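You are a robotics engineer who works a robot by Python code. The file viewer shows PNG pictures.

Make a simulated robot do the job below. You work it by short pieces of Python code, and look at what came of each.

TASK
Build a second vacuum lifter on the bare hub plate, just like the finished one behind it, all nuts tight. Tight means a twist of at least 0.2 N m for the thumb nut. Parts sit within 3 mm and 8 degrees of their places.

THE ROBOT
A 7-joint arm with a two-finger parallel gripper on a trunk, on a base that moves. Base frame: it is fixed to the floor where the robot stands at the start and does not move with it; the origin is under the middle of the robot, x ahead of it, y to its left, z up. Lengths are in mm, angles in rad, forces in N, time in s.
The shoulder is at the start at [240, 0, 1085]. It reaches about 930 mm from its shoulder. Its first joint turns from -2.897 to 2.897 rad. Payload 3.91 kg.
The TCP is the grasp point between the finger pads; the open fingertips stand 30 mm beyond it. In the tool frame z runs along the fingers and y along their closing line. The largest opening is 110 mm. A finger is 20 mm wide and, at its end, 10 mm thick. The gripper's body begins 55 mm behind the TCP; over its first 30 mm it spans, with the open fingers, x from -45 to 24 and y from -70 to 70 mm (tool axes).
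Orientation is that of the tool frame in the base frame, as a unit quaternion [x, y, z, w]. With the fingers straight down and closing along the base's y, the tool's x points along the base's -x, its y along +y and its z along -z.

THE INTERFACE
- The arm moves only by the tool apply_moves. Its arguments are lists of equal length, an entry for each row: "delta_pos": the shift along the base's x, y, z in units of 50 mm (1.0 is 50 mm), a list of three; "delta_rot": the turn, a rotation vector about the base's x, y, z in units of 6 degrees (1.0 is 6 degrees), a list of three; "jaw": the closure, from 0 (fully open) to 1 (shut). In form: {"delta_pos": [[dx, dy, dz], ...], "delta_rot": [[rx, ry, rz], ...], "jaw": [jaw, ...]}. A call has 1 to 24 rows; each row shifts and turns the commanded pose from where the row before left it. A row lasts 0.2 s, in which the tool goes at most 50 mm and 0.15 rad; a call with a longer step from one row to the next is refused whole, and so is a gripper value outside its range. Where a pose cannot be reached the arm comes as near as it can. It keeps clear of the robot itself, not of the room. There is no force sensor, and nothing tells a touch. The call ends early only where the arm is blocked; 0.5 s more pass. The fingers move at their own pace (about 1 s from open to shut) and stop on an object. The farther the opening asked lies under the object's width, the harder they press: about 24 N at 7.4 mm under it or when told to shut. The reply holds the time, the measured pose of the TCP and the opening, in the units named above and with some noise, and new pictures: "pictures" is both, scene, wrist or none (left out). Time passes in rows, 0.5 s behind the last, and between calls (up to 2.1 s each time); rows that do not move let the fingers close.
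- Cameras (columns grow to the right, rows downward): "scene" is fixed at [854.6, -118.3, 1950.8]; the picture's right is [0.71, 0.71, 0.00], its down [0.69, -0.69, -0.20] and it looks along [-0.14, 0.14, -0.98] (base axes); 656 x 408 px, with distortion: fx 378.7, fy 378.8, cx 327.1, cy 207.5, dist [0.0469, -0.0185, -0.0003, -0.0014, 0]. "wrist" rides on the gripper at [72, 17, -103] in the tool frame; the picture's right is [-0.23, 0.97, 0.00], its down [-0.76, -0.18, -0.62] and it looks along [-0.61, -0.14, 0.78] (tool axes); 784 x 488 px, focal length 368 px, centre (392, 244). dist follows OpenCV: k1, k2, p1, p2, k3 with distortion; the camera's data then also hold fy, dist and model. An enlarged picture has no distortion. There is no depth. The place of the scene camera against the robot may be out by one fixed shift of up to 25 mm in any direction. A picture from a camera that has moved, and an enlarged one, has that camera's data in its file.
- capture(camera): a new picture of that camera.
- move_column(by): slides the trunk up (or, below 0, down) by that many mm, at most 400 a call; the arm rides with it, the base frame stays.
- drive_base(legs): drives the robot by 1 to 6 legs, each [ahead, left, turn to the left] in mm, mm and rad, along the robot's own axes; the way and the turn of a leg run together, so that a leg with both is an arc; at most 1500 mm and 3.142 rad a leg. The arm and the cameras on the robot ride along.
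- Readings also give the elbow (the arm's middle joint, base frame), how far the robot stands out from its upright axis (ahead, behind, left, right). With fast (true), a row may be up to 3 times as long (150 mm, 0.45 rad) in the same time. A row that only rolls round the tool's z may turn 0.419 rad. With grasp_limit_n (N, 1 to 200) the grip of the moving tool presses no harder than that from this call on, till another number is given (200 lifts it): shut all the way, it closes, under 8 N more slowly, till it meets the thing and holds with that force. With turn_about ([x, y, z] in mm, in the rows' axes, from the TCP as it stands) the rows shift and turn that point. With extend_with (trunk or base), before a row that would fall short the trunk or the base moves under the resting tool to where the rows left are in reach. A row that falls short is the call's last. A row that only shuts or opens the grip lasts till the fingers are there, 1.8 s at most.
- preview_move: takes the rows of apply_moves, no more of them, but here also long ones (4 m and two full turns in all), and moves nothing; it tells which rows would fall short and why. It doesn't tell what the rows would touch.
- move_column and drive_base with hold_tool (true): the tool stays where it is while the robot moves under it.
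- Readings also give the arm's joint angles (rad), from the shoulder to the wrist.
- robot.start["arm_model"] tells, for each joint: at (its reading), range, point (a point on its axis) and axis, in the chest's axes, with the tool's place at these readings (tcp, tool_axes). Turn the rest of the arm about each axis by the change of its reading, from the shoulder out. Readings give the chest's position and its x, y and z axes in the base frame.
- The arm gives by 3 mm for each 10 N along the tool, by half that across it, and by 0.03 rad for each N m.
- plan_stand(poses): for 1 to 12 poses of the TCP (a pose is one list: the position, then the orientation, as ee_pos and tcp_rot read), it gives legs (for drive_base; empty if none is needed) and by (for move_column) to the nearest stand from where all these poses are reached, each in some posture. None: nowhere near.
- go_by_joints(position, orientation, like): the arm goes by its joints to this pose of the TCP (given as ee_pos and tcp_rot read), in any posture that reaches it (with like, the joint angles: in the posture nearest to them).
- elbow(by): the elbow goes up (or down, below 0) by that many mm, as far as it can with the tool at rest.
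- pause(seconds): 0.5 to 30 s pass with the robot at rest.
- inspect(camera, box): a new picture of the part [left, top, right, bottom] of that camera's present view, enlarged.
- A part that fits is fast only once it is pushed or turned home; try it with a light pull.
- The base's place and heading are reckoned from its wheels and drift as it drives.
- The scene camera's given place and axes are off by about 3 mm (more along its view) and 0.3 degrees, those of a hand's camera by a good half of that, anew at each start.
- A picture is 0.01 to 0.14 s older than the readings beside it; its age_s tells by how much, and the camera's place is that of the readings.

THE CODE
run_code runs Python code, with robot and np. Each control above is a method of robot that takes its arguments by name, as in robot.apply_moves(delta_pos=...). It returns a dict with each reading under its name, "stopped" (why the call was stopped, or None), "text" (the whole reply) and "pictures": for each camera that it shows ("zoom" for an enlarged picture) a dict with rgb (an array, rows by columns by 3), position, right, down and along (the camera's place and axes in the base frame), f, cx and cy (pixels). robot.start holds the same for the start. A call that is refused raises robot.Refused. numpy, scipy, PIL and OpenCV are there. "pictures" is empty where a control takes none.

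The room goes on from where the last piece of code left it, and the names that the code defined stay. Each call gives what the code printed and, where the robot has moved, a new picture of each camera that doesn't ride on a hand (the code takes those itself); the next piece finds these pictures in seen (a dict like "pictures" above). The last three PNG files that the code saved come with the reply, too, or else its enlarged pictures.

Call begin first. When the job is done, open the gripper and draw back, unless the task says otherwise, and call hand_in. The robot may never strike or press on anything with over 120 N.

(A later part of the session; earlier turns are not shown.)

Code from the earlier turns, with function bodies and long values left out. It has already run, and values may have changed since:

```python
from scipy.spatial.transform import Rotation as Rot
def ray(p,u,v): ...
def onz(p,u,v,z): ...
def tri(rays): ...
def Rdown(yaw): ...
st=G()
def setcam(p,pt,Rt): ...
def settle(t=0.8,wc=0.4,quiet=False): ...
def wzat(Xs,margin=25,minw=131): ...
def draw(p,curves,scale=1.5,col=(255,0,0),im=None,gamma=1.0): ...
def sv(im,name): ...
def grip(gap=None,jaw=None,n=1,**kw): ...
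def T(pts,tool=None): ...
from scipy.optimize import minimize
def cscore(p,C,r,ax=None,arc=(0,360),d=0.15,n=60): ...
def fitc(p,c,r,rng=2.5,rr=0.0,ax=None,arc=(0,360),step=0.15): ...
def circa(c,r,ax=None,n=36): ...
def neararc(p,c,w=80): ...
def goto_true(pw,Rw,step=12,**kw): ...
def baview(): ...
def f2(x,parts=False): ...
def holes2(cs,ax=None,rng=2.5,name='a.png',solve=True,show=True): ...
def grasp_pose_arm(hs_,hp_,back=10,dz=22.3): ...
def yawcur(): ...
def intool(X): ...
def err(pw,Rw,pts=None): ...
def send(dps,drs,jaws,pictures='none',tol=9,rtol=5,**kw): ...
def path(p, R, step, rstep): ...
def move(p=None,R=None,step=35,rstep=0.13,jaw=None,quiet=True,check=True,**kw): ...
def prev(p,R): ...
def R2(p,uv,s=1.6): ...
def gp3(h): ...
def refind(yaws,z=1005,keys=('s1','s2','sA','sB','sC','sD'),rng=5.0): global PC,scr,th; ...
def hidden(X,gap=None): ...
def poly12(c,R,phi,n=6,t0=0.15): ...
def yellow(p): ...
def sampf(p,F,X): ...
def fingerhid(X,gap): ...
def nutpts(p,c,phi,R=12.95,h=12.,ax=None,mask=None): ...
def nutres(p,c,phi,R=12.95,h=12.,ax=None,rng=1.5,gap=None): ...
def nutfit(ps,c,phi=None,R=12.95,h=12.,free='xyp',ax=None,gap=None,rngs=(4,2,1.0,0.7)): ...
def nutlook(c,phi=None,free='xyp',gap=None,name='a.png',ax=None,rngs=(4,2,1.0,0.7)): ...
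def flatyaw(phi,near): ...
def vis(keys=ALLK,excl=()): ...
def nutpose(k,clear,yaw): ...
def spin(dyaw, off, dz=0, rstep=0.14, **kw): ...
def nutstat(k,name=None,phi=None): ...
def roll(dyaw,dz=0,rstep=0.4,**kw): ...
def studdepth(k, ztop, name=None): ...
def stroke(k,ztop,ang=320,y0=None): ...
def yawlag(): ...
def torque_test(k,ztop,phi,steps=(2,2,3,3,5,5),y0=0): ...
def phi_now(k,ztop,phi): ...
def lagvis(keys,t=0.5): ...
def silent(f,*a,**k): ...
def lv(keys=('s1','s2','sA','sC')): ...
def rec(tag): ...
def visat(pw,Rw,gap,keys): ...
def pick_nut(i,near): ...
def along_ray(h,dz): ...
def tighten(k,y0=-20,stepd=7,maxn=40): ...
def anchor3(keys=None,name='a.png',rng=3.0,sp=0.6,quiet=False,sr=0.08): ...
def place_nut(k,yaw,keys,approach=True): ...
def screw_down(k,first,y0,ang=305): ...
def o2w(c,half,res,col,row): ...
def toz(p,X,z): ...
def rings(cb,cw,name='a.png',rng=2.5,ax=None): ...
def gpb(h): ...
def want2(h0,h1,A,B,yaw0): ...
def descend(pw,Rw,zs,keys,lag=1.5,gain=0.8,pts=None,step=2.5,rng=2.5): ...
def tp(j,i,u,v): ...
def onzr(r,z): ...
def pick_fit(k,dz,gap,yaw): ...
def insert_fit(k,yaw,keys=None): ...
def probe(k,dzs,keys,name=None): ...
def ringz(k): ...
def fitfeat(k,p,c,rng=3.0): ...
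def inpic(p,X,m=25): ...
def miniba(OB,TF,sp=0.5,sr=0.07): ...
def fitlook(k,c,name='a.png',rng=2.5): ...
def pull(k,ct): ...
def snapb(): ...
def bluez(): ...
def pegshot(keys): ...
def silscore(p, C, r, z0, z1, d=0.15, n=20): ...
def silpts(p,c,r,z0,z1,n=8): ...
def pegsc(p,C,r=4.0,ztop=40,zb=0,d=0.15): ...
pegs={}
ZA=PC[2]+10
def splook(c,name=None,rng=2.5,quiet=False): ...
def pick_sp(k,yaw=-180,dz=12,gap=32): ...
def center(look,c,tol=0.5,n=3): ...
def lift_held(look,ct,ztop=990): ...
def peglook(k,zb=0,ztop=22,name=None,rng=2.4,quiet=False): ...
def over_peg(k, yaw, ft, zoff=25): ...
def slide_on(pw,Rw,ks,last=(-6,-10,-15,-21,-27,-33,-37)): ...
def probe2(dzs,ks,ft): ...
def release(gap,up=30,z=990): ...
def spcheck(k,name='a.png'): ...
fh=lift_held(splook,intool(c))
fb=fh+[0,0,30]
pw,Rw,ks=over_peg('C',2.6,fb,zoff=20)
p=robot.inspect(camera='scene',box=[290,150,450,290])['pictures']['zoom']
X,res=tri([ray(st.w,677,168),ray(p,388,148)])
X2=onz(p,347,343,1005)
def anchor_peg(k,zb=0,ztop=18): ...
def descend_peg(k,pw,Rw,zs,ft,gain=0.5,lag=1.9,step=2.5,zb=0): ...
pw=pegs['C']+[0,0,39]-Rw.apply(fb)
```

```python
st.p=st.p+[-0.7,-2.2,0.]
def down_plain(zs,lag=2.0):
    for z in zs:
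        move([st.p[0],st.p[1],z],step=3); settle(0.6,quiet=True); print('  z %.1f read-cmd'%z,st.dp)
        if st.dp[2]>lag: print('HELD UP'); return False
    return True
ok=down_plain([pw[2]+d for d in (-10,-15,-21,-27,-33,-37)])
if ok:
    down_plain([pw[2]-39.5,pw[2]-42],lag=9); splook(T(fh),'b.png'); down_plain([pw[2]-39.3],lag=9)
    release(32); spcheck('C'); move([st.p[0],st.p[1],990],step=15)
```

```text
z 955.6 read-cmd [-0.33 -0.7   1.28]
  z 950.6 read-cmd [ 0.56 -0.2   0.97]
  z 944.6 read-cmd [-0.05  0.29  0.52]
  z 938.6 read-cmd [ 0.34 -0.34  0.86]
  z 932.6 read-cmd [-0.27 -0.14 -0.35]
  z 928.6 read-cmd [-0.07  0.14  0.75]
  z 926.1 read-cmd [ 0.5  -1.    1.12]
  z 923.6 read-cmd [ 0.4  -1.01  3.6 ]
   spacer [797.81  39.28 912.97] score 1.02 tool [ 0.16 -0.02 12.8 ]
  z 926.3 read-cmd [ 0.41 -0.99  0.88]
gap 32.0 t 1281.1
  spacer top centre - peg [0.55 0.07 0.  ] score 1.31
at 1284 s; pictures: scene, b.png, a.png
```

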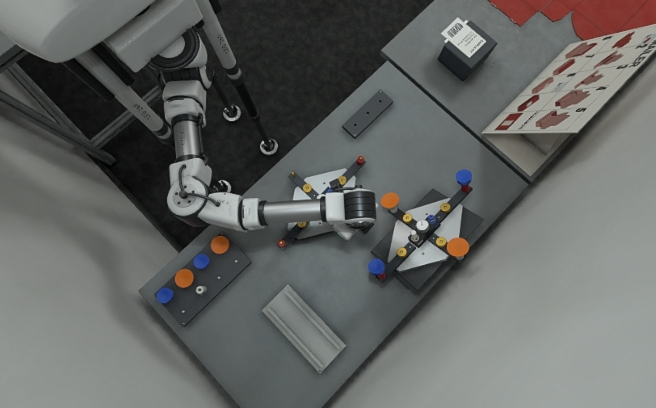

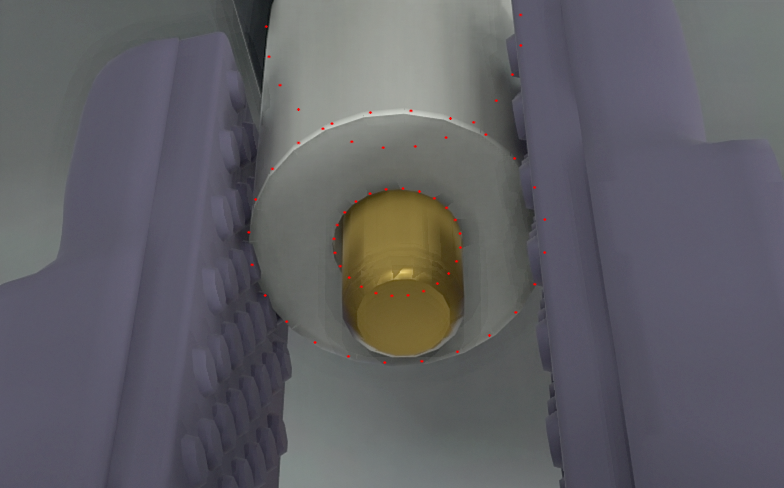

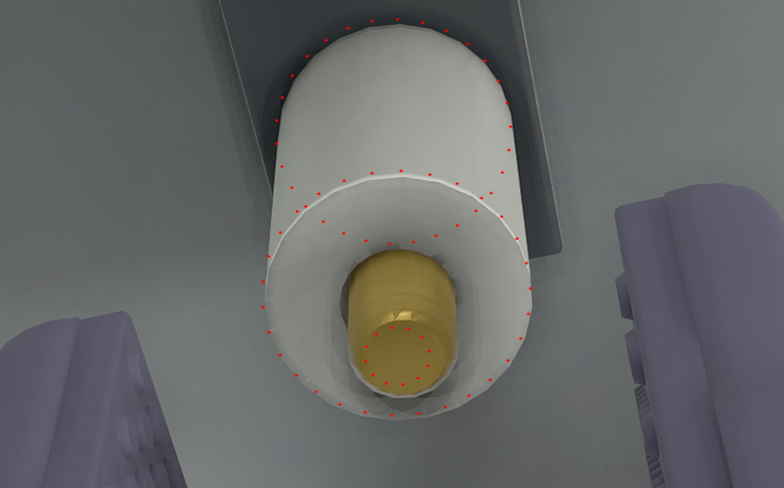

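```python
move([660,-20,995],2.6,step=30); move([640,-100,995],-180,step=30)
c=pick_sp('W2'); c=center(splook,c); sv(st.w['rgb'],'b.png')
fh=lift_held(splook,intool(c)); fb=fh+[0,0,30]
sv(draw(st.hp,[circa(T(fh),4.25,n=24),circa(T(fh),10,n=24),circa(T(fh+[0,0,30]),10,n=36)],1.2,gamma=0.7),'c.png')
```

```text
gap 32.0 t 1292.9
settled cmd [ 628.37 -371.73  954.2 ] yaw -180.00 read-cmd [-0.55  0.79  0.64] [ 0.19 -0.27  0.23] gap 32.0 q [1.59, 1.749, -1.548, 1.628, -1.388, 1.58, 0.035]
   spacer [ 629.07 -372.52  904.2 ] score 1.62 tool [ 0.88  1.37 50.38]
settled cmd [ 629.39 -372.99  937.82] yaw 179.86 read-cmd [-0.85  0.29  1.27] [ 0.34 -0.44  0.39] gap 32.0 q [1.587, 1.73, -1.571, 1.627, -1.41, 1.559, 0.033]
   spacer [ 628.11 -372.34  904.2 ] score 1.45 tool [-0.83 -0.43 34.38]
settled cmd [ 628.93 -372.71  915.44] yaw 179.86 read-cmd [-2.06 -1.   -0.06] [ 0.3  -0.39  0.34] gap 32.0 q [1.592, 1.702, -1.602, 1.639, -1.44, 1.527, 0.038]
   spacer [ 628.83 -372.49  904.2 ] score 1.51 tool [ 1.12 -0.81 11.21]
   spacer [ 628.9  -372.71  904.2 ] score 1.52 tool [ 0.37 -0.04 11.13]
gap 17.8 t 1302.3
   spacer [ 628.93 -372.73  904.17] score 1.47 tool [ 0.39 -0.05 11.13]
   spacer [ 629.13 -372.49  908.3 ] score 1.52 tool [ 0.39 -0.05 11.13]
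   spacer [ 629.71 -372.96  922.66] score 1.55 tool [ 0.4  -0.05 11.13]
settled cmd [ 629.83 -372.22  990.  ] yaw 179.86 read-cmd [-0.48 -0.65  0.99] [ 0.29 -0.38  0.38] gap 17.8 q [1.58, 1.798, -1.508, 1.592, -1.34, 1.623, 0.019]
   spacer [ 629.96 -372.55  979.46] score 1.50 tool [ 0.4  -0.05 11.13]
at 1308 s; pictures: scene, a.png, b.png, c.png
```

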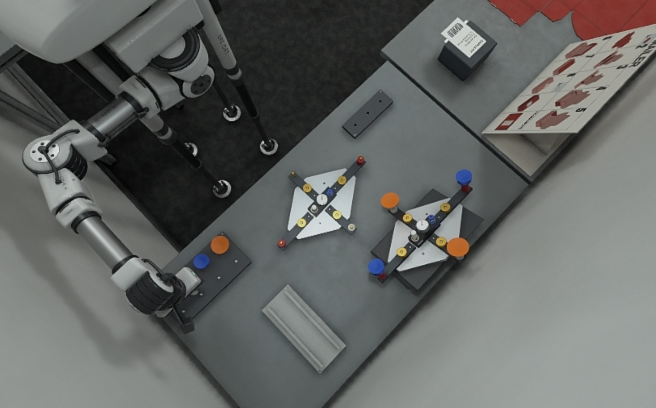

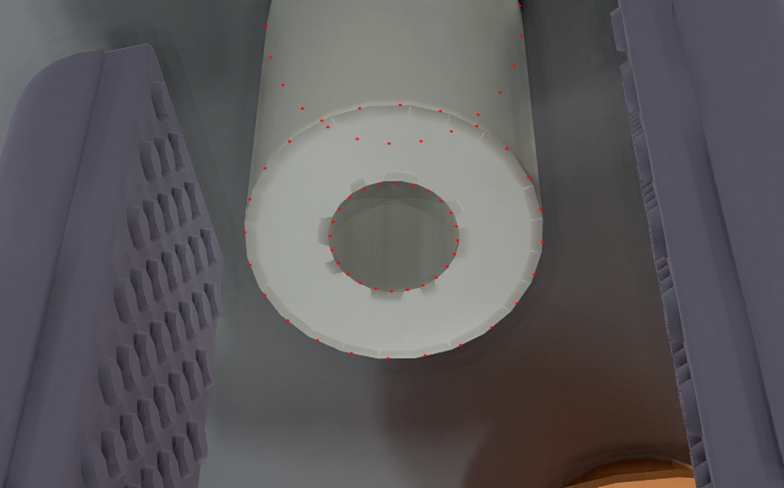

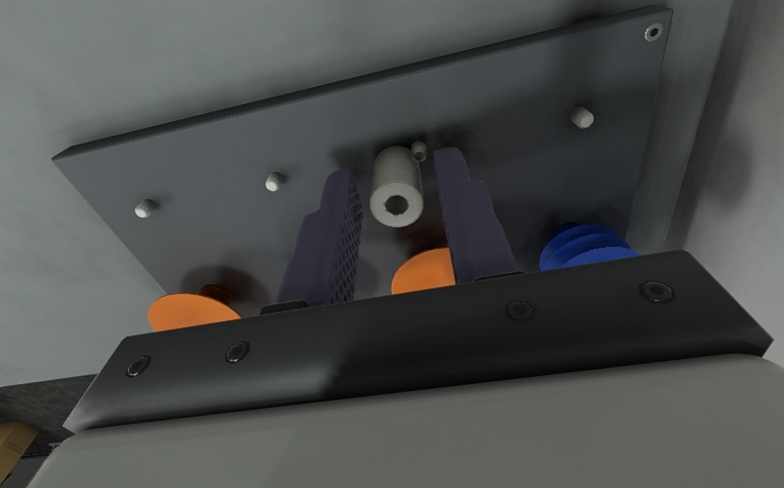

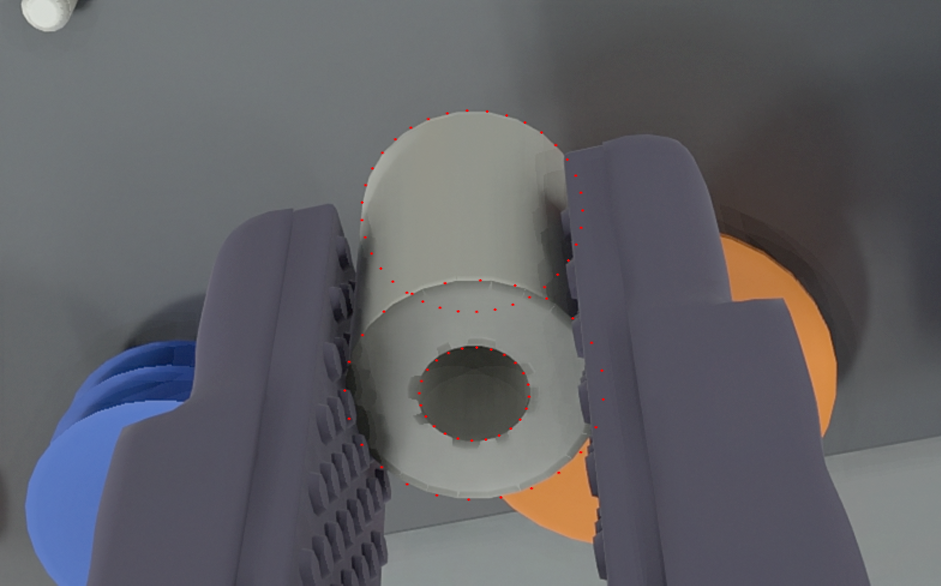

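```python
move([620,-150,995],-180,step=30)
pw,Rw,ks=over_peg('B',-87.4,fb,zoff=15)
```

```text
settled cmd [571.66  30.39 978.95] yaw -87.40 read-cmd [-0.07 -1.01  0.66] [ 0.02  0.17 -0.03] gap 17.8 q [1.117, 1.756, -1.335, 2.328, -1.272, 1.611, -0.377]
['s2', 'sB', 'sC', 'sD']
   s2 off [ 0.59 -0.63  0.  ] score 1.40
   sB off [ 0.47 -0.6   0.  ] score 2.15
   sC off [ 0.54 -0.59  0.  ] score 1.90
   sD off [ 0.54 -0.62  0.  ] score 1.70
  anchored [-0.41  0.57 -0.01  0.02  0.03 -0.02] res {'s2': 0.02, 'sB': 0.01, 'sC': 0.02, 'sD': 0.02}  true-cmd [-0.45 -0.03  0.38] [ 0.03  0.14 -0.04]
   peg B seen - stored [-0.24  0.    0.  ] score 3.29
at 1314 s; pictures: scene, b.png, a.png, c.png
```

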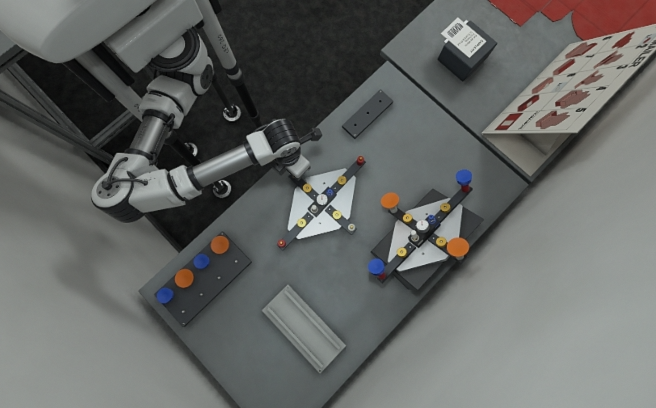

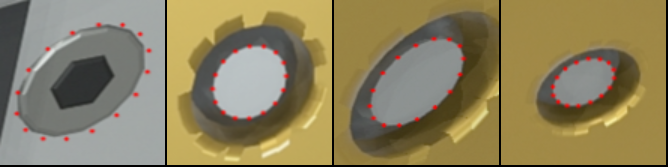

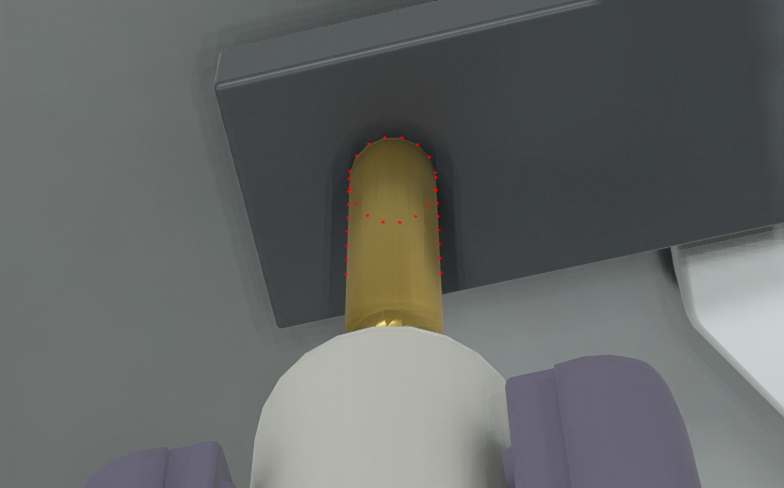

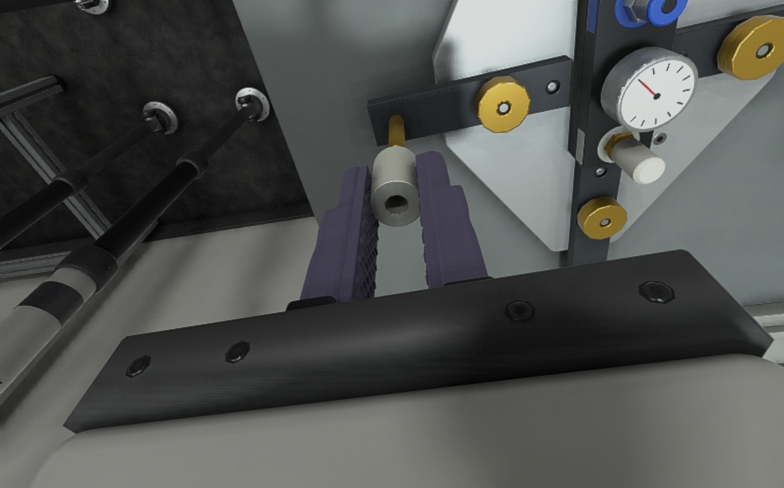

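```python
ks=['sB','sD']; pegs['B']+= [-0.2,0,0]; pw=pegs['B']+[0,0,39]-Rw.apply(fb)
ok=slide_on(pw,Rw,ks); print(ok)
c=splook(T(fh),'b.png'); print('top above arm',c[2]-ZA)
if ok:
    probe2([-2.5,-3],ks,fb); probe2([2.8],ks,fb)
    release(32); silent(anchor3,ks,name=None,rng=2.5); spcheck('B'); move([st.p[0],st.p[1],1000],step=15)
```

```text
z 969.9 err [-0.55  0.22  0.33] rot [ 0.01  0.05 -0.02] true-cmd [-1.11  0.15 -0.4 ] 
  z 967.9 err [-0.56  0.19 -0.28] rot [ 0.02  0.03 -0.02] true-cmd [-1.39  0.23 -0.68] 
  z 965.9 err [-0.49  0.19  0.15] rot [ 0.01  0.05 -0.03] true-cmd [-1.61  0.33 -0.52] 
  z 964.4 err [ 0.22 -0.53  0.56] rot [-0.    0.04 -0.04] true-cmd [-1.14 -0.3   0.03] 
  z 962.9 err [ 0.17 -0.49  0.12] rot [ 0.03  0.04 -0.03] true-cmd [-1.08 -0.52  0.15] 
  z 960.9 err [ 0.21 -0.4   0.1 ] rot [ 0.04  0.05 -0.04] true-cmd [-0.96 -0.68  0.26] 
  z 957.9 err [ 0.2  -0.42 -0.58] rot [ 0.03  0.03 -0.03] true-cmd [-0.91 -0.8  -0.32] 
  z 953.9 err [ 0.35  0.09 -0.03] rot [ 0.    0.04 -0.03] true-cmd [-0.71 -0.39 -0.35] 
  z 948.9 err [0.31 0.14 0.09] rot [0.04 0.05 0.  ] true-cmd [-0.67 -0.32 -0.26] 
  z 942.9 err [0.23 0.16 0.46] rot [0.02 0.03 0.  ] true-cmd [-0.67 -0.27  0.21] 
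  z 936.9 err [ 0.36  0.4  -0.38] rot [-0.05  0.09  0.03] true-cmd [-0.53 -0.02 -0.17] 
  z 930.9 err [0.24 0.38 0.13] rot [-0.01  0.03  0.01] true-cmd [-0.57  0.05 -0.04] 
  z 926.9 err [0.28 0.3  0.1 ] rot [-0.03  0.04 -0.01] true-cmd [-0.47  0.07  0.06] 
True
   spacer [571.71  31.11 915.91] score 1.25 tool [ 0.41  0.01 11.13]
top above arm 32.09709492311117
  dz -2.5 cmd z 924.5 lag 0.71  ref above arm 0.25 17.8 
  dz -3.0 cmd z 921.5 lag 2.81  ref above arm -0.65 17.8 
  dz 2.8 cmd z 924.3 lag 0.76  ref above arm 0.10 17.8 
gap 31.9 t 1336.7
  spacer top centre - peg [-0.22  0.38  0.  ] score 1.31
at 1340 s; pictures: scene, b.png, a.png
```

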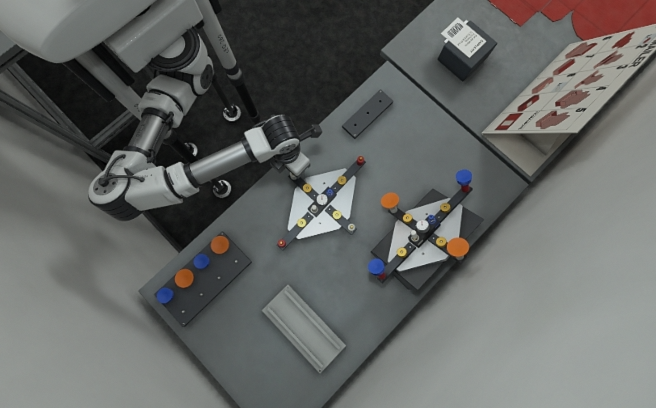

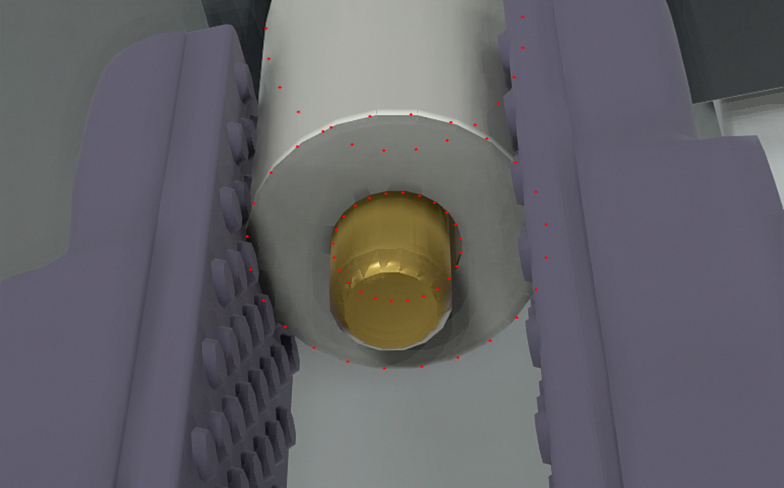

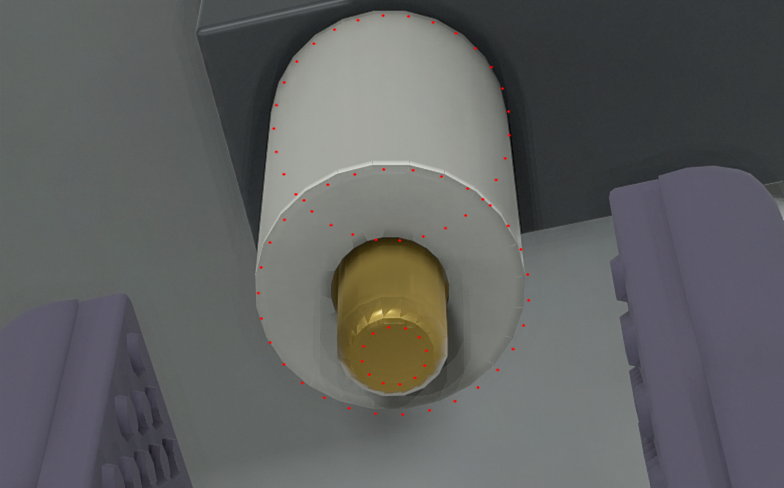

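```python
move([640,-150,1000],-180,step=30); grip(100)
tl=Rot.from_rotvec([0,np.radians(28),0])
move([690,-290,1000],-180,step=30); move([690,-290,955],(-180,tl),step=12); settle()
CP={'O1':np.array([574.3,-255.3,898.5]),'B1':np.array([573.7,-319.0,908.4]),'O2':np.array([574.2,-382.9,898.5]),'B2':np.array([574.2,-446.5,908.4])}
cv={}
for k,n in (('O1','a'),('B1','b')):
    p=wzat(CP[k]-[0,0,14],minw=131); cv[k]=[p]; sv(draw(p,[],1.3,gamma=0.6),n+'.png')
sv(st.w['rgb'],'c.png')
```

```text
gap 99.4 t 1344.8
settled cmd [ 690. -290.  955.] yaw -180.00 read-cmd [-0.54 -1.39  1.84] [-0.04 -0.3   0.1 ] gap 99.4 q [1.669, 1.648, -1.489, 1.944, -1.613, 1.145, 0.307]
at 1348 s; pictures: scene, a.png, b.png, c.png
```

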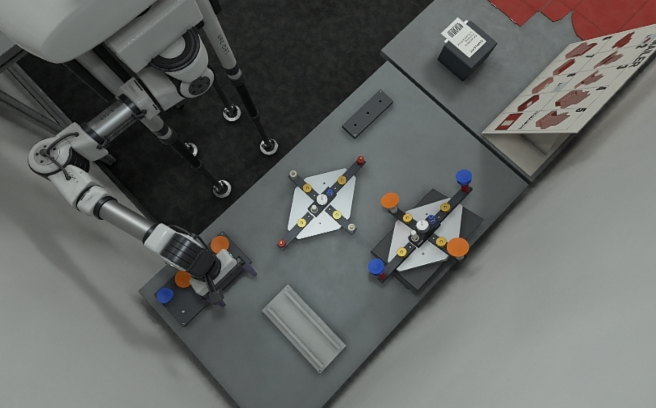

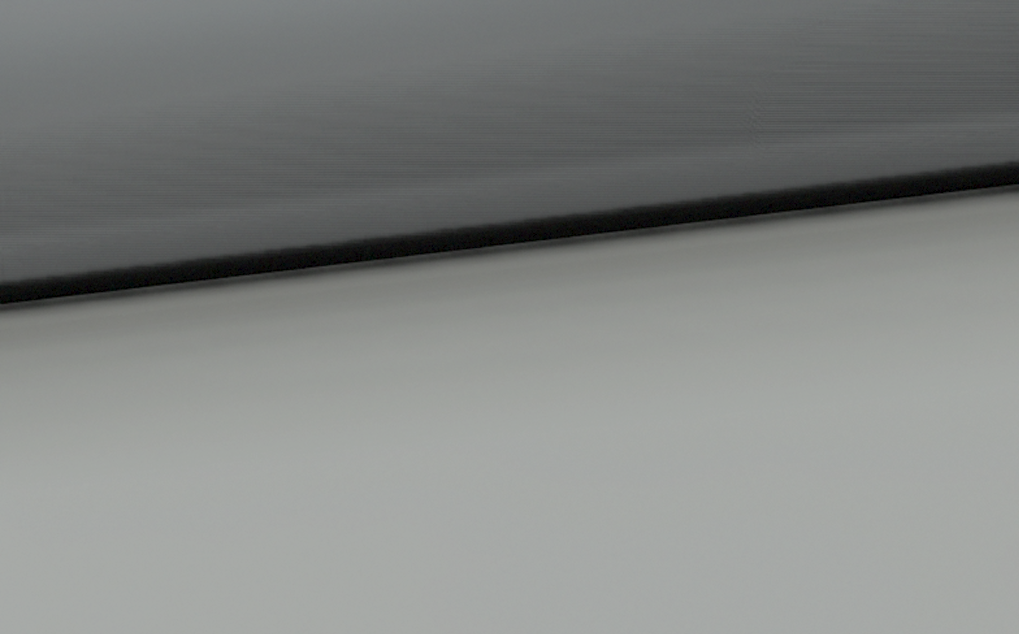

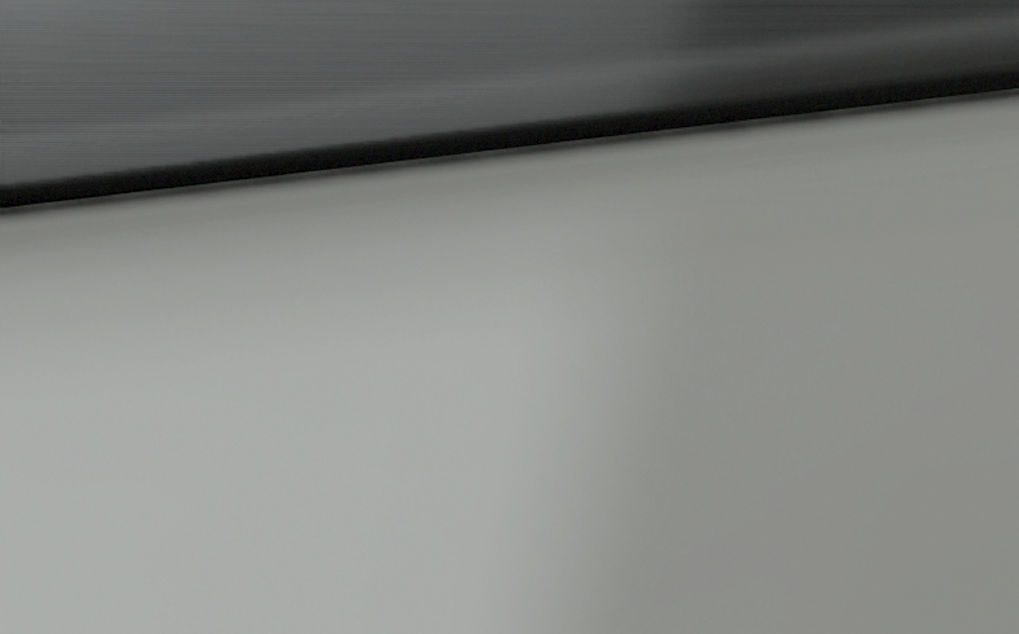

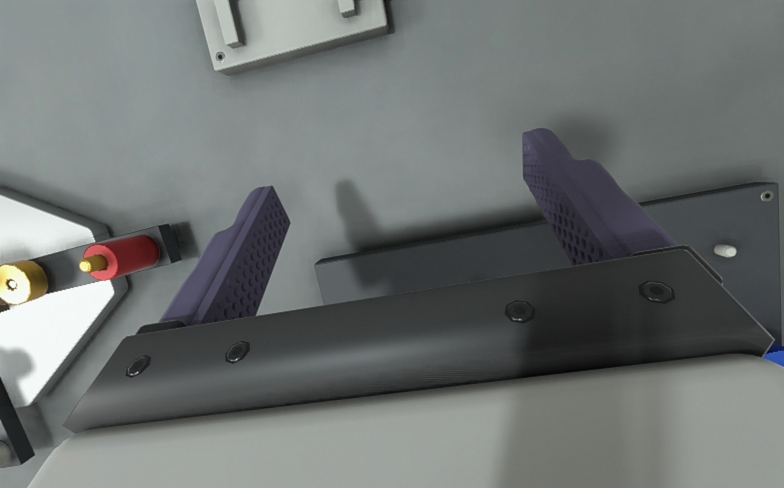

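```python
tl=Rot.from_rotvec([0,np.radians(-28),0])
move([690,-290,1000],-180,step=12); move([690,-290,1000],(-180,tl),step=12); settle(); print(st.w['position'],st.R.apply([0,0,1]))
move([690,-290,955],(-180,tl),step=12); settle()
for k,n in (('O1','a'),('B1','b')):
    p=wzat(CP[k]-[0,0,14],minw=131); cv[k]=[p]; sv(draw(p,[],1.3,gamma=0.6),n+'.png')
sv(st.w['rgb'],'c.png')
```

```text
settled cmd [ 690. -290. 1000.] yaw -180.00 read-cmd [-0.98 -0.33  0.46] [-0.02 -0.28 -0.06] gap 99.4 q [1.098, 1.915, -1.792, 1.232, -1.134, 1.97, 0.084]
[ 802.66 -305.55 1058.64] [-0.47 -0.   -0.88]
settled cmd [ 690. -290.  955.] yaw -180.00 read-cmd [-0.95  0.52 -0.18] [-0.05 -0.27  0.  ] gap 99.4 q [1.101, 1.857, -1.826, 1.262, -1.171, 1.908, 0.103]
at 1353 s; pictures: scene, a.png, b.png, c.png
```

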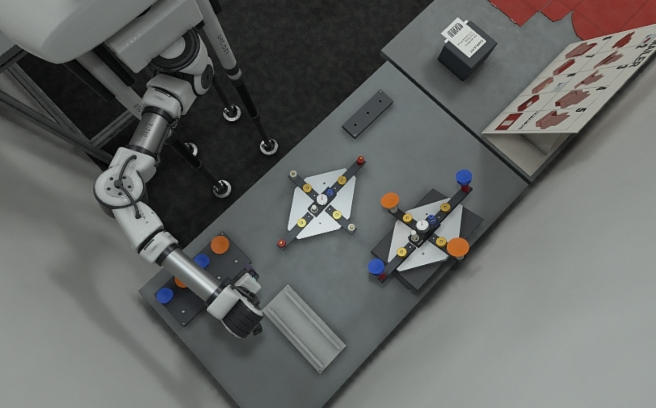

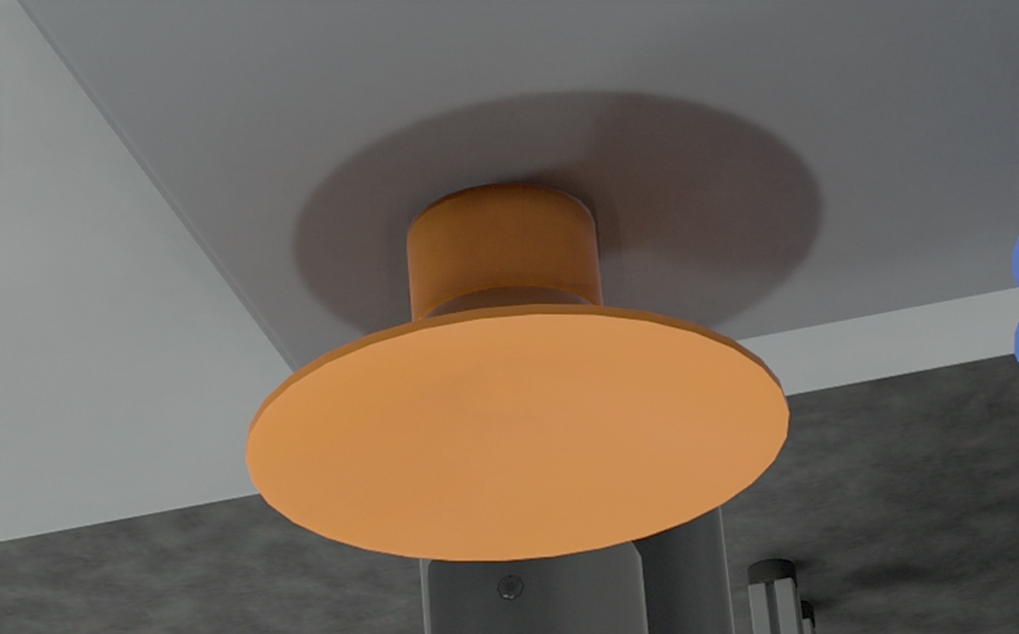

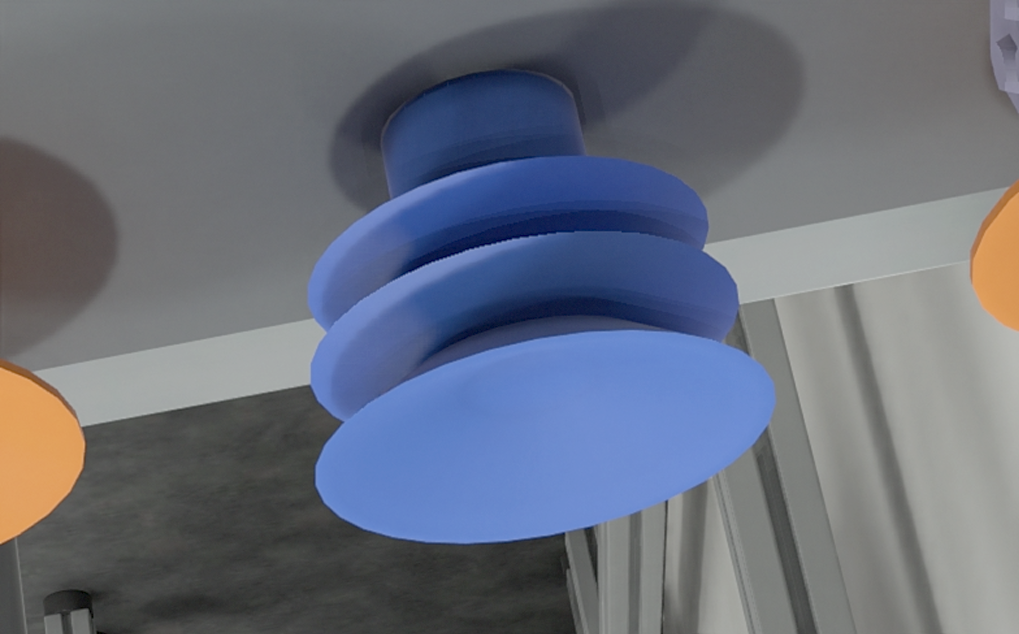

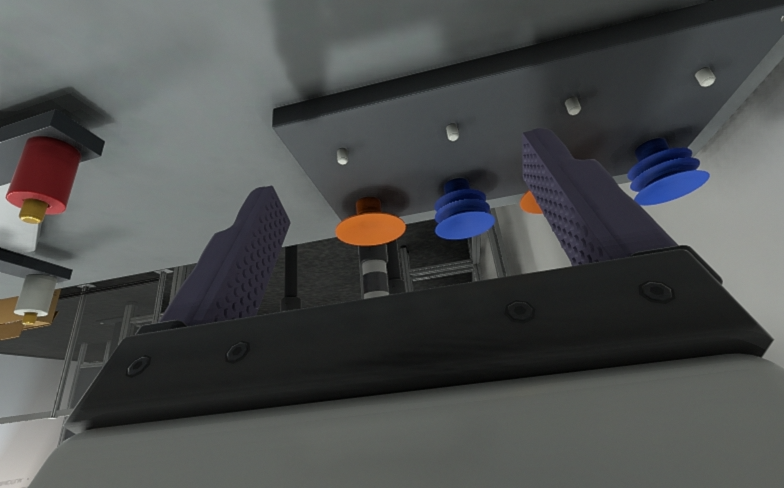

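```python
def fit3(p,c,r,arc=(0,360),rng=2.0,zr=3.0):
    best=None; g=np.arange(-rng,rng+1e-6,0.2); D=np.stack(np.meshgrid(g,g,[0.]),-1).reshape(-1,3)
    d=(c-p['position']); d=d/abs(d[2])
    for t in np.arange(-zr,zr+1e-6,0.3):
        C=c+d*t+D; s=cscore(p,C,r,None,arc,d=0.15,n=90)
        if best is None or s.max()>best[0]: best=(s.max(),C[s.argmax()])
    o=minimize(lambda x:-cscore(p,x,r,None,arc,d=0.1,n=180)[0],best[1],method='Nelder-Mead',options=dict(initial_simplex=best[1]+np.vstack([np.zeros(3),np.eye(3)*0.1]),xatol=0.005,fatol=1e-5))
    return o.x,-o.fun
for k,r in (('O1',25),('B1',20)):
    p=cv[k][0]; c,s=fit3(p,CP[k],r,rng=4); print(k,c,s)
    c2,r2,s=fitc(p,CP[k],r,3,0.6); print('  at fixed z',c2,r2,s)
    b=c.copy(); zs=np.arange(-42,-15,0.1); best=None
    for rn in np.arange(8,10.1,0.25):
        sc=cscore(p,c+np.outer(zs,[0,0,1]),rn,None,neararc(p,c,85),d=0.12)
        if best is None or sc.max()>best[0]: best=(sc.max(),rn,zs[sc.argmax()])
    print('  neck',best)
    sv(draw(p,[circa(c,r,n=40),circa(c+[0,0,best[2]],best[1],n=24)],1.0,gamma=0.6),{'O1':'a','B1':'b'}[k]+'.png')
move([690,-290,1000],(-180,tl),step=12); move([690,-290,1000],-180)
```

```text
O1 [ 572.31 -254.29  896.46] 1.401093602180481
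  at fixed z [ 576.33 -255.17  898.5 ] 24.55832500904542 1.4163315296173096
  neck (np.float32(0.892291), np.float64(9.0), np.float64(-22.89999999999973))
B1 [ 573.33 -319.4   906.58] 1.4075188636779785
  at fixed z [ 577.25 -319.14  908.4 ] 19.64762470504151 1.4170926809310913
  neck (np.float32(0.9233444), np.float64(9.0), np.float64(-32.89999999999987))
at 1356 s; pictures: scene, a.png, b.png
```

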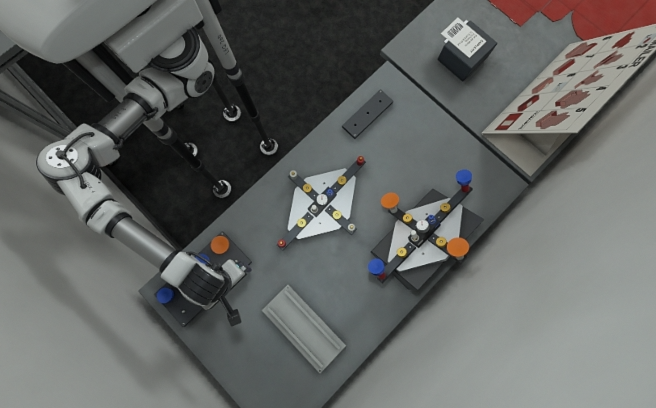

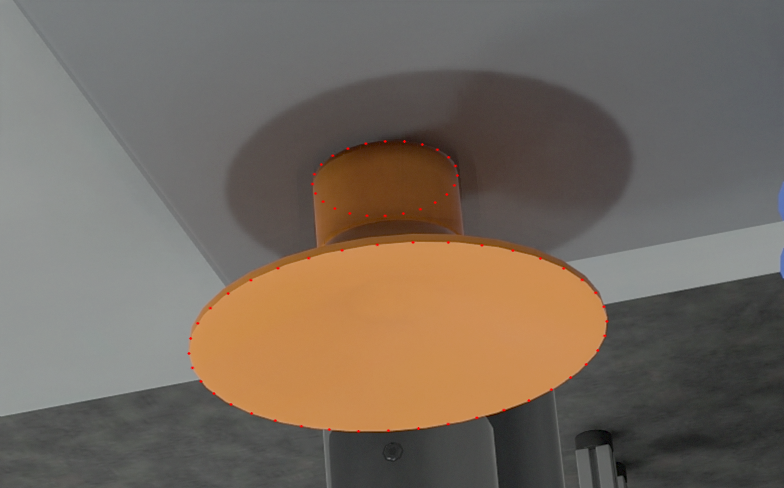

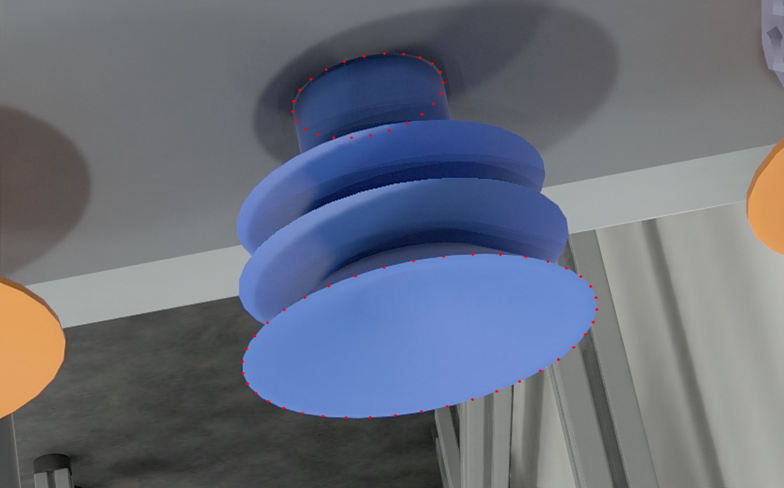

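```python
CP={'O1':np.array([574.2,-255.2,897.2]),'B1':np.array([574.2,-319.2,907.2]),'O2':np.array([574.2,-383.0,897.2]),'B2':np.array([574.2,-446.8,907.2])}
CR={'O':24.95,'B':19.95}; CH={'O':23.,'B':33.}
def cupscore(p,C,r,ax=None,d=0.13,n=50):
    c0=np.atleast_2d(C)[0]
    # arcs toward and away from the tool's x axis (not hidden by the fingers)
    a=np.degrees(np.arctan2(*st.R.apply([1,0,0])[[1,0]]))
    return (cscore(p,C,r,ax,(a-68,a+68),d=d,n=n)+cscore(p,C,r,ax,(a+180-68,a+180+68),d=d,n=n))/2
def cuplook(c,name=None,rng=2.5,quiet=False,full=False):
    r=CR[st.cup]; p=wzat(circa(c,r+4,n=16),margin=6); c=np.array(c,float)
    g=np.arange(-rng,rng+1e-6,0.15); D=np.stack(np.meshgrid(g,g,[0.]),-1).reshape(-1,3)
    s=cupscore(p,c+D,r); c1=c+D[s.argmax()]
    o=minimize(lambda x:-cupscore(p,c1+[x[0],x[1],0],r,d=0.1,n=100)[0],np.zeros(2),method='Nelder-Mead',options=dict(initial_simplex=np.vstack([np.zeros(2),np.eye(2)*0.08]),xatol=0.005,fatol=1e-5))
    c1=c1+[o.x[0],o.x[1],0]; txt=''; ax=None; c2=c1
    if full:
        dr=(c1-p['position']); dr/=abs(dr[2]); best=None
        f=lambda x,d=0.1:-cupscore(p,c1+dr*x[2]+[x[0],x[1],0],r,Rot.from_rotvec(np.radians([x[3],x[4],0])),d=d,n=120)[0]
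        x=np.zeros(5)
        for d in (0.4,0.2,0.1):
            o2=minimize(lambda y:f(y,d),x,method='Powell',options=dict(xtol=1e-2,ftol=1e-5,direc=np.diag([0.1,0.1,0.3,0.5,0.5]))); x=o2.x
        c2=c1+dr*x[2]+[x[0],x[1],0]; ax=Rot.from_rotvec(np.radians([x[3],x[4],0])); st.cupax=ax; st.cupc=c2
        txt=' | free fit tool %s axis in tool %s score %.2f'%(intool(c2),np.degrees(st.est[1].inv().apply(ax.apply([0,0,-1]))[:2]),-o2.fun)
    if not quiet: print('   cup',c1,'score %.2f'%-o.fun,'tool',intool(c1),txt)
    st.nim=draw(p,[circa(c1,r,n=48)],1.0,gamma=0.7); st.np_=p
    if name: sv(st.nim,name)
    return c1
def pick_cup(k,yaw=-90,dz=9):
    c=CP[k].copy(); st.cup=k[0]; gap=2*CR[k[0]]+14
    move([st.p[0],st.p[1],max(st.p[2],1005)],step=20); grip(gap)
    move([c[0],c[1],1005],yaw); move(c+[0,0,55],yaw,step=15); settle(); c=cuplook(c,rng=3.5,full=True)
    goto_true(c+[0,0,36],Rdown(yaw),step=10); settle(); c=cuplook(c,full=True)
    assert np.linalg.norm(intool(c)[:2])<2.5
    e=c+[0,0,dz]-st.est[0]; e[:2]*=0.6; move(st.p+e,step=5); settle(); c=cuplook(c,'a.png',full=True)
    assert abs(st.dp[2])<2.6
    return c
c=pick_cup('B1'); c=center(cuplook,c); sv(st.w['rgb'],'b.png')
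```

```text
gap 54.3 t 1357.4
settled cmd [ 574.2 -319.2  962.2] yaw -90.00 read-cmd [-0.97 -0.01 -1.58] [ 0.07 -0.03  0.02] gap 54.3 q [1.735, 1.733, -1.471, 1.913, -1.382, 1.609, -1.382]
   cup [ 573.3  -320.02  907.2 ] score 1.28 tool [-0.86 -0.33 54.05]  | free fit tool [-0.72 -0.31 53.72] axis in tool [0.07 0.08] score 1.29
settled cmd [ 573.88 -320.02  944.15] yaw -90.01 read-cmd [-1.41  0.48 -0.37] [ 0.12 -0.03 -0.07] gap 54.3 q [1.737, 1.712, -1.501, 1.922, -1.412, 1.588, -1.381]
   cup [ 573.27 -319.68  907.2 ] score 1.33 tool [ 0.03  0.24 36.73]  | free fit tool [ 0.01  0.24 36.78] axis in tool [0.01 0.06] score 1.33
settled cmd [ 574.02 -319.99  916.42] yaw -90.01 read-cmd [-0.56  1.34  0.52] [ 0.15 -0.03 -0.01] gap 54.3 q [1.735, 1.681, -1.548, 1.932, -1.457, 1.553, -1.374]
   cup [ 573.5  -319.38  907.2 ] score 1.49 tool [-0.2  -0.19  9.53]  | free fit tool [-0.25 -0.19  9.62] axis in tool [-0.03  0.02] score 1.49
at 1366 s; pictures: scene, a.png, b.png
```

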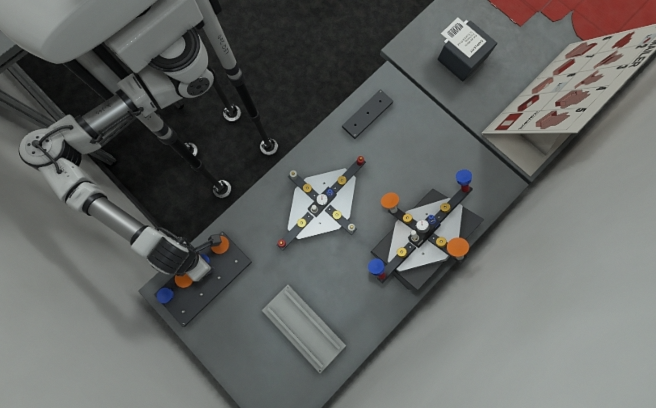

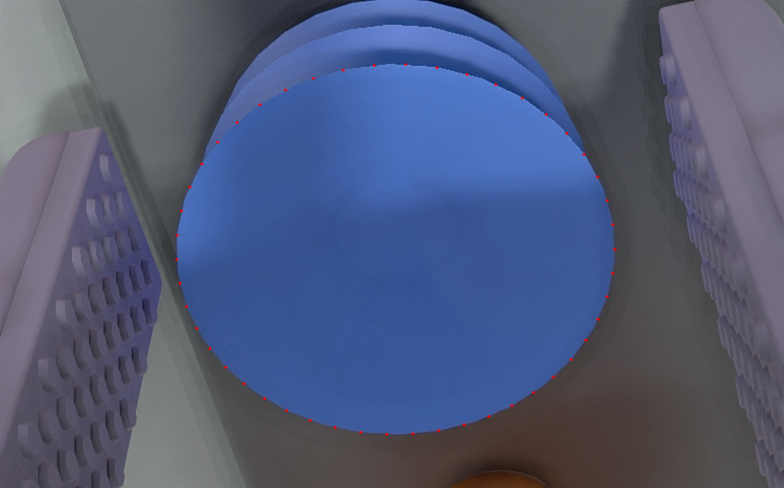

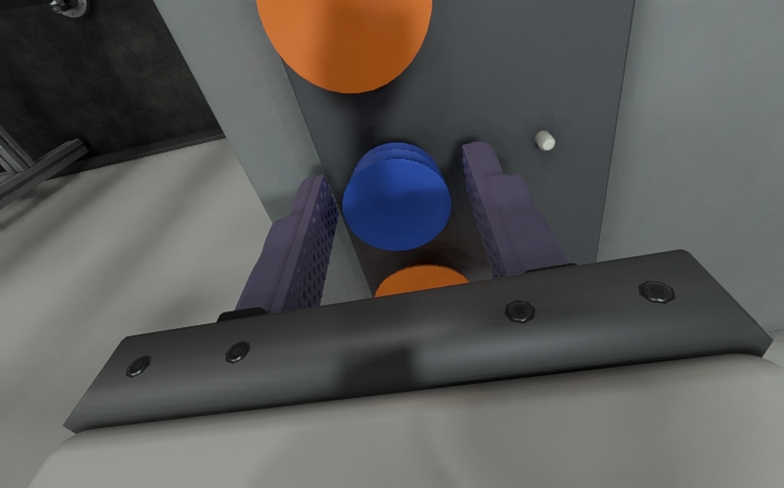

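```python
cf=lambda c: cuplook(c,full=True)
def lift_cup(c):
    global fh,fb,axh
    fh=lift_held(cf,intool(c),ztop=1010)
    fh=intool(st.cupc); axh=st.est[1].inv().apply(st.cupax.apply([0,0,-1])); fb=fh+axh*CH[st.cup]
    print('in hand top',fh,'bottom',fb,'axis',axh)
    sv(st.nim,'a.png'); sv(st.w['rgb'],'b.png')
lift_cup(c)
```

```text
gap 38.3 t 1367.4
   cup [ 573.62 -319.41  907.14] score 1.45 tool [-0.23 -0.07  9.53]  | free fit tool [-0.29 -0.08  9.64] axis in tool [-0.1  -0.01] score 1.45
   cup [ 573.07 -319.64  910.73] score 1.45 tool [-0.23 -0.06  9.53]  | free fit tool [-0.3  -0.08  9.67] axis in tool [-0.13 -0.01] score 1.46
   cup [ 573.09 -319.84  924.86] score 1.50 tool [-0.22 -0.06  9.53]  | free fit tool [-0.29 -0.08  9.66] axis in tool [-0.07  0.05] score 1.51
settled cmd [ 574.02 -319.99 1010.  ] yaw -90.01 read-cmd [-1.95  1.06  0.65] [ 0.15  0.01 -0.06] gap 38.3 q [1.735, 1.794, -1.391, 1.874, -1.3, 1.67, -1.396]
   cup [ 572.8  -319.56 1000.86] score 1.41 tool [-0.22 -0.05  9.53]  | free fit tool [-0.34 -0.08  9.75] axis in tool [-0.11  0.1 ] score 1.42
in hand top [-0.34 -0.08  9.75] bottom [-0.4  -0.02 42.75] axis [-0.  0.  1.]
at 1373 s; pictures: scene, a.png, b.png
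```

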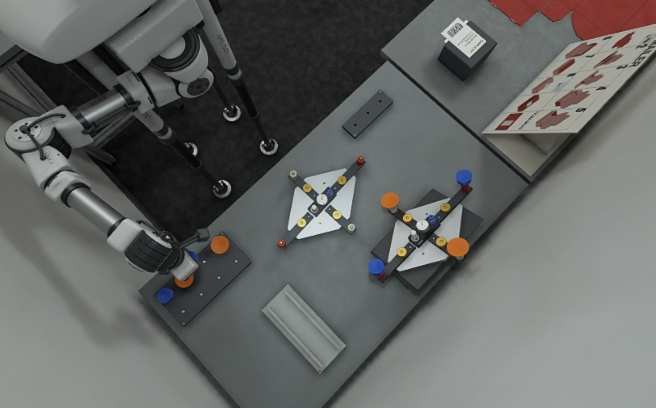

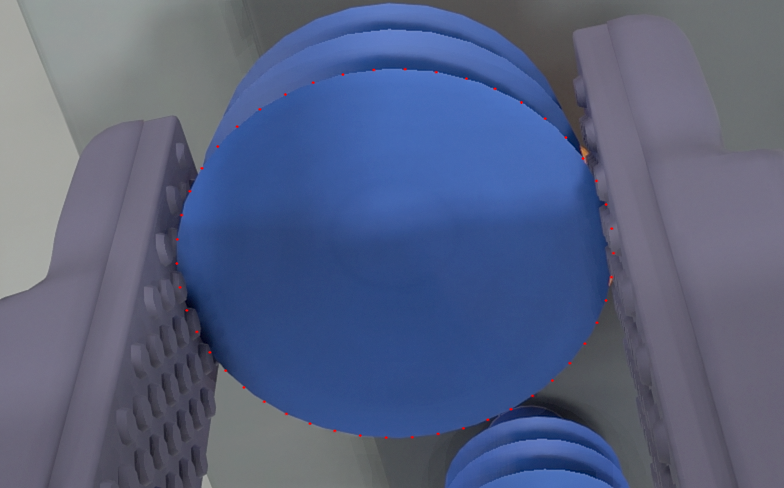

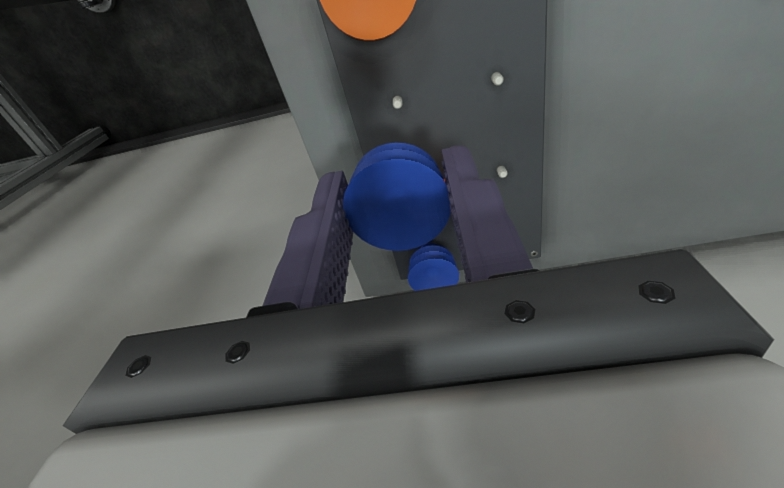

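```python
def over_cup(k,yaw,zoff=15,excl=()):
    global fh,fb,axh
    Rw=Rdown(yaw); pw=pegs[k]+[0,0,39]-Rw.apply(fb)
    move([pw[0],pw[1],max(st.p[2],1010)],yaw,step=30)
    move(pw+[0,0,zoff],yaw,step=12); settle(); ks=vis(excl=excl); print(ks)
    anchor3(ks,name='b.png',rng=2.5)
    cf(T(fh)); fh=intool(st.cupc); axh=st.est[1].inv().apply(st.cupax.apply([0,0,-1])); fb=fh+axh*CH[st.cup]; print('in hand top',fh,'bottom',fb)
    pw=pegs[k]+[0,0,39]-Rw.apply(fb)
    p=wzat(np.array([pegs[k],pegs[k]+[0,0,50]]),margin=22)
    sv(draw(p,[circa(pegs[k]+[0,0,30],10,n=30),circa(pegs[k],10,n=30),circa(pegs[k]+[0,0,30],4,n=16)],1.0,gamma=0.7),'a.png'); sv(st.w['rgb'],'c.png')
    return pw,Rw,ks
move([630,-150,1010],-177.4,step=30)
pw,Rw,ks=over_cup('A',-177.4)
```

```text
settled cmd [677.49 200.02 980.56] yaw -177.40 read-cmd [ 0.7   0.84 -0.2 ] [ 0.12 -0.34  0.08] gap 38.3 q [0.524, 1.883, -1.55, 1.84, -1.267, 1.506, 1.262]
['s1', 'sA', 'sB']
   s1 off [-0.7  -0.86  0.  ] score 1.49
   sA off [-0.6  -0.75  0.  ] score 1.95
   sB off [-0.74 -1.    0.  ] score 1.63
  anchored [ 0.42  0.57 -0.38  0.02 -0.03 -0.  ] res {'s1': 0.02, 'sA': 0.01, 'sB': 0.02}  true-cmd [ 0.84  1.07 -0.51] [ 0.1  -0.23  0.05]
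   cup [678.06 201.19 970.31] score 1.68 tool [-0.3  -0.09  9.75]  | free fit tool [-0.29 -0.08  9.75] axis in tool [ 0.   -0.08] score 1.70
in hand top [-0.29 -0.08  9.75] bottom [-0.29 -0.13 42.75]
at 1381 s; pictures: scene, b.png, a.png, c.png
```

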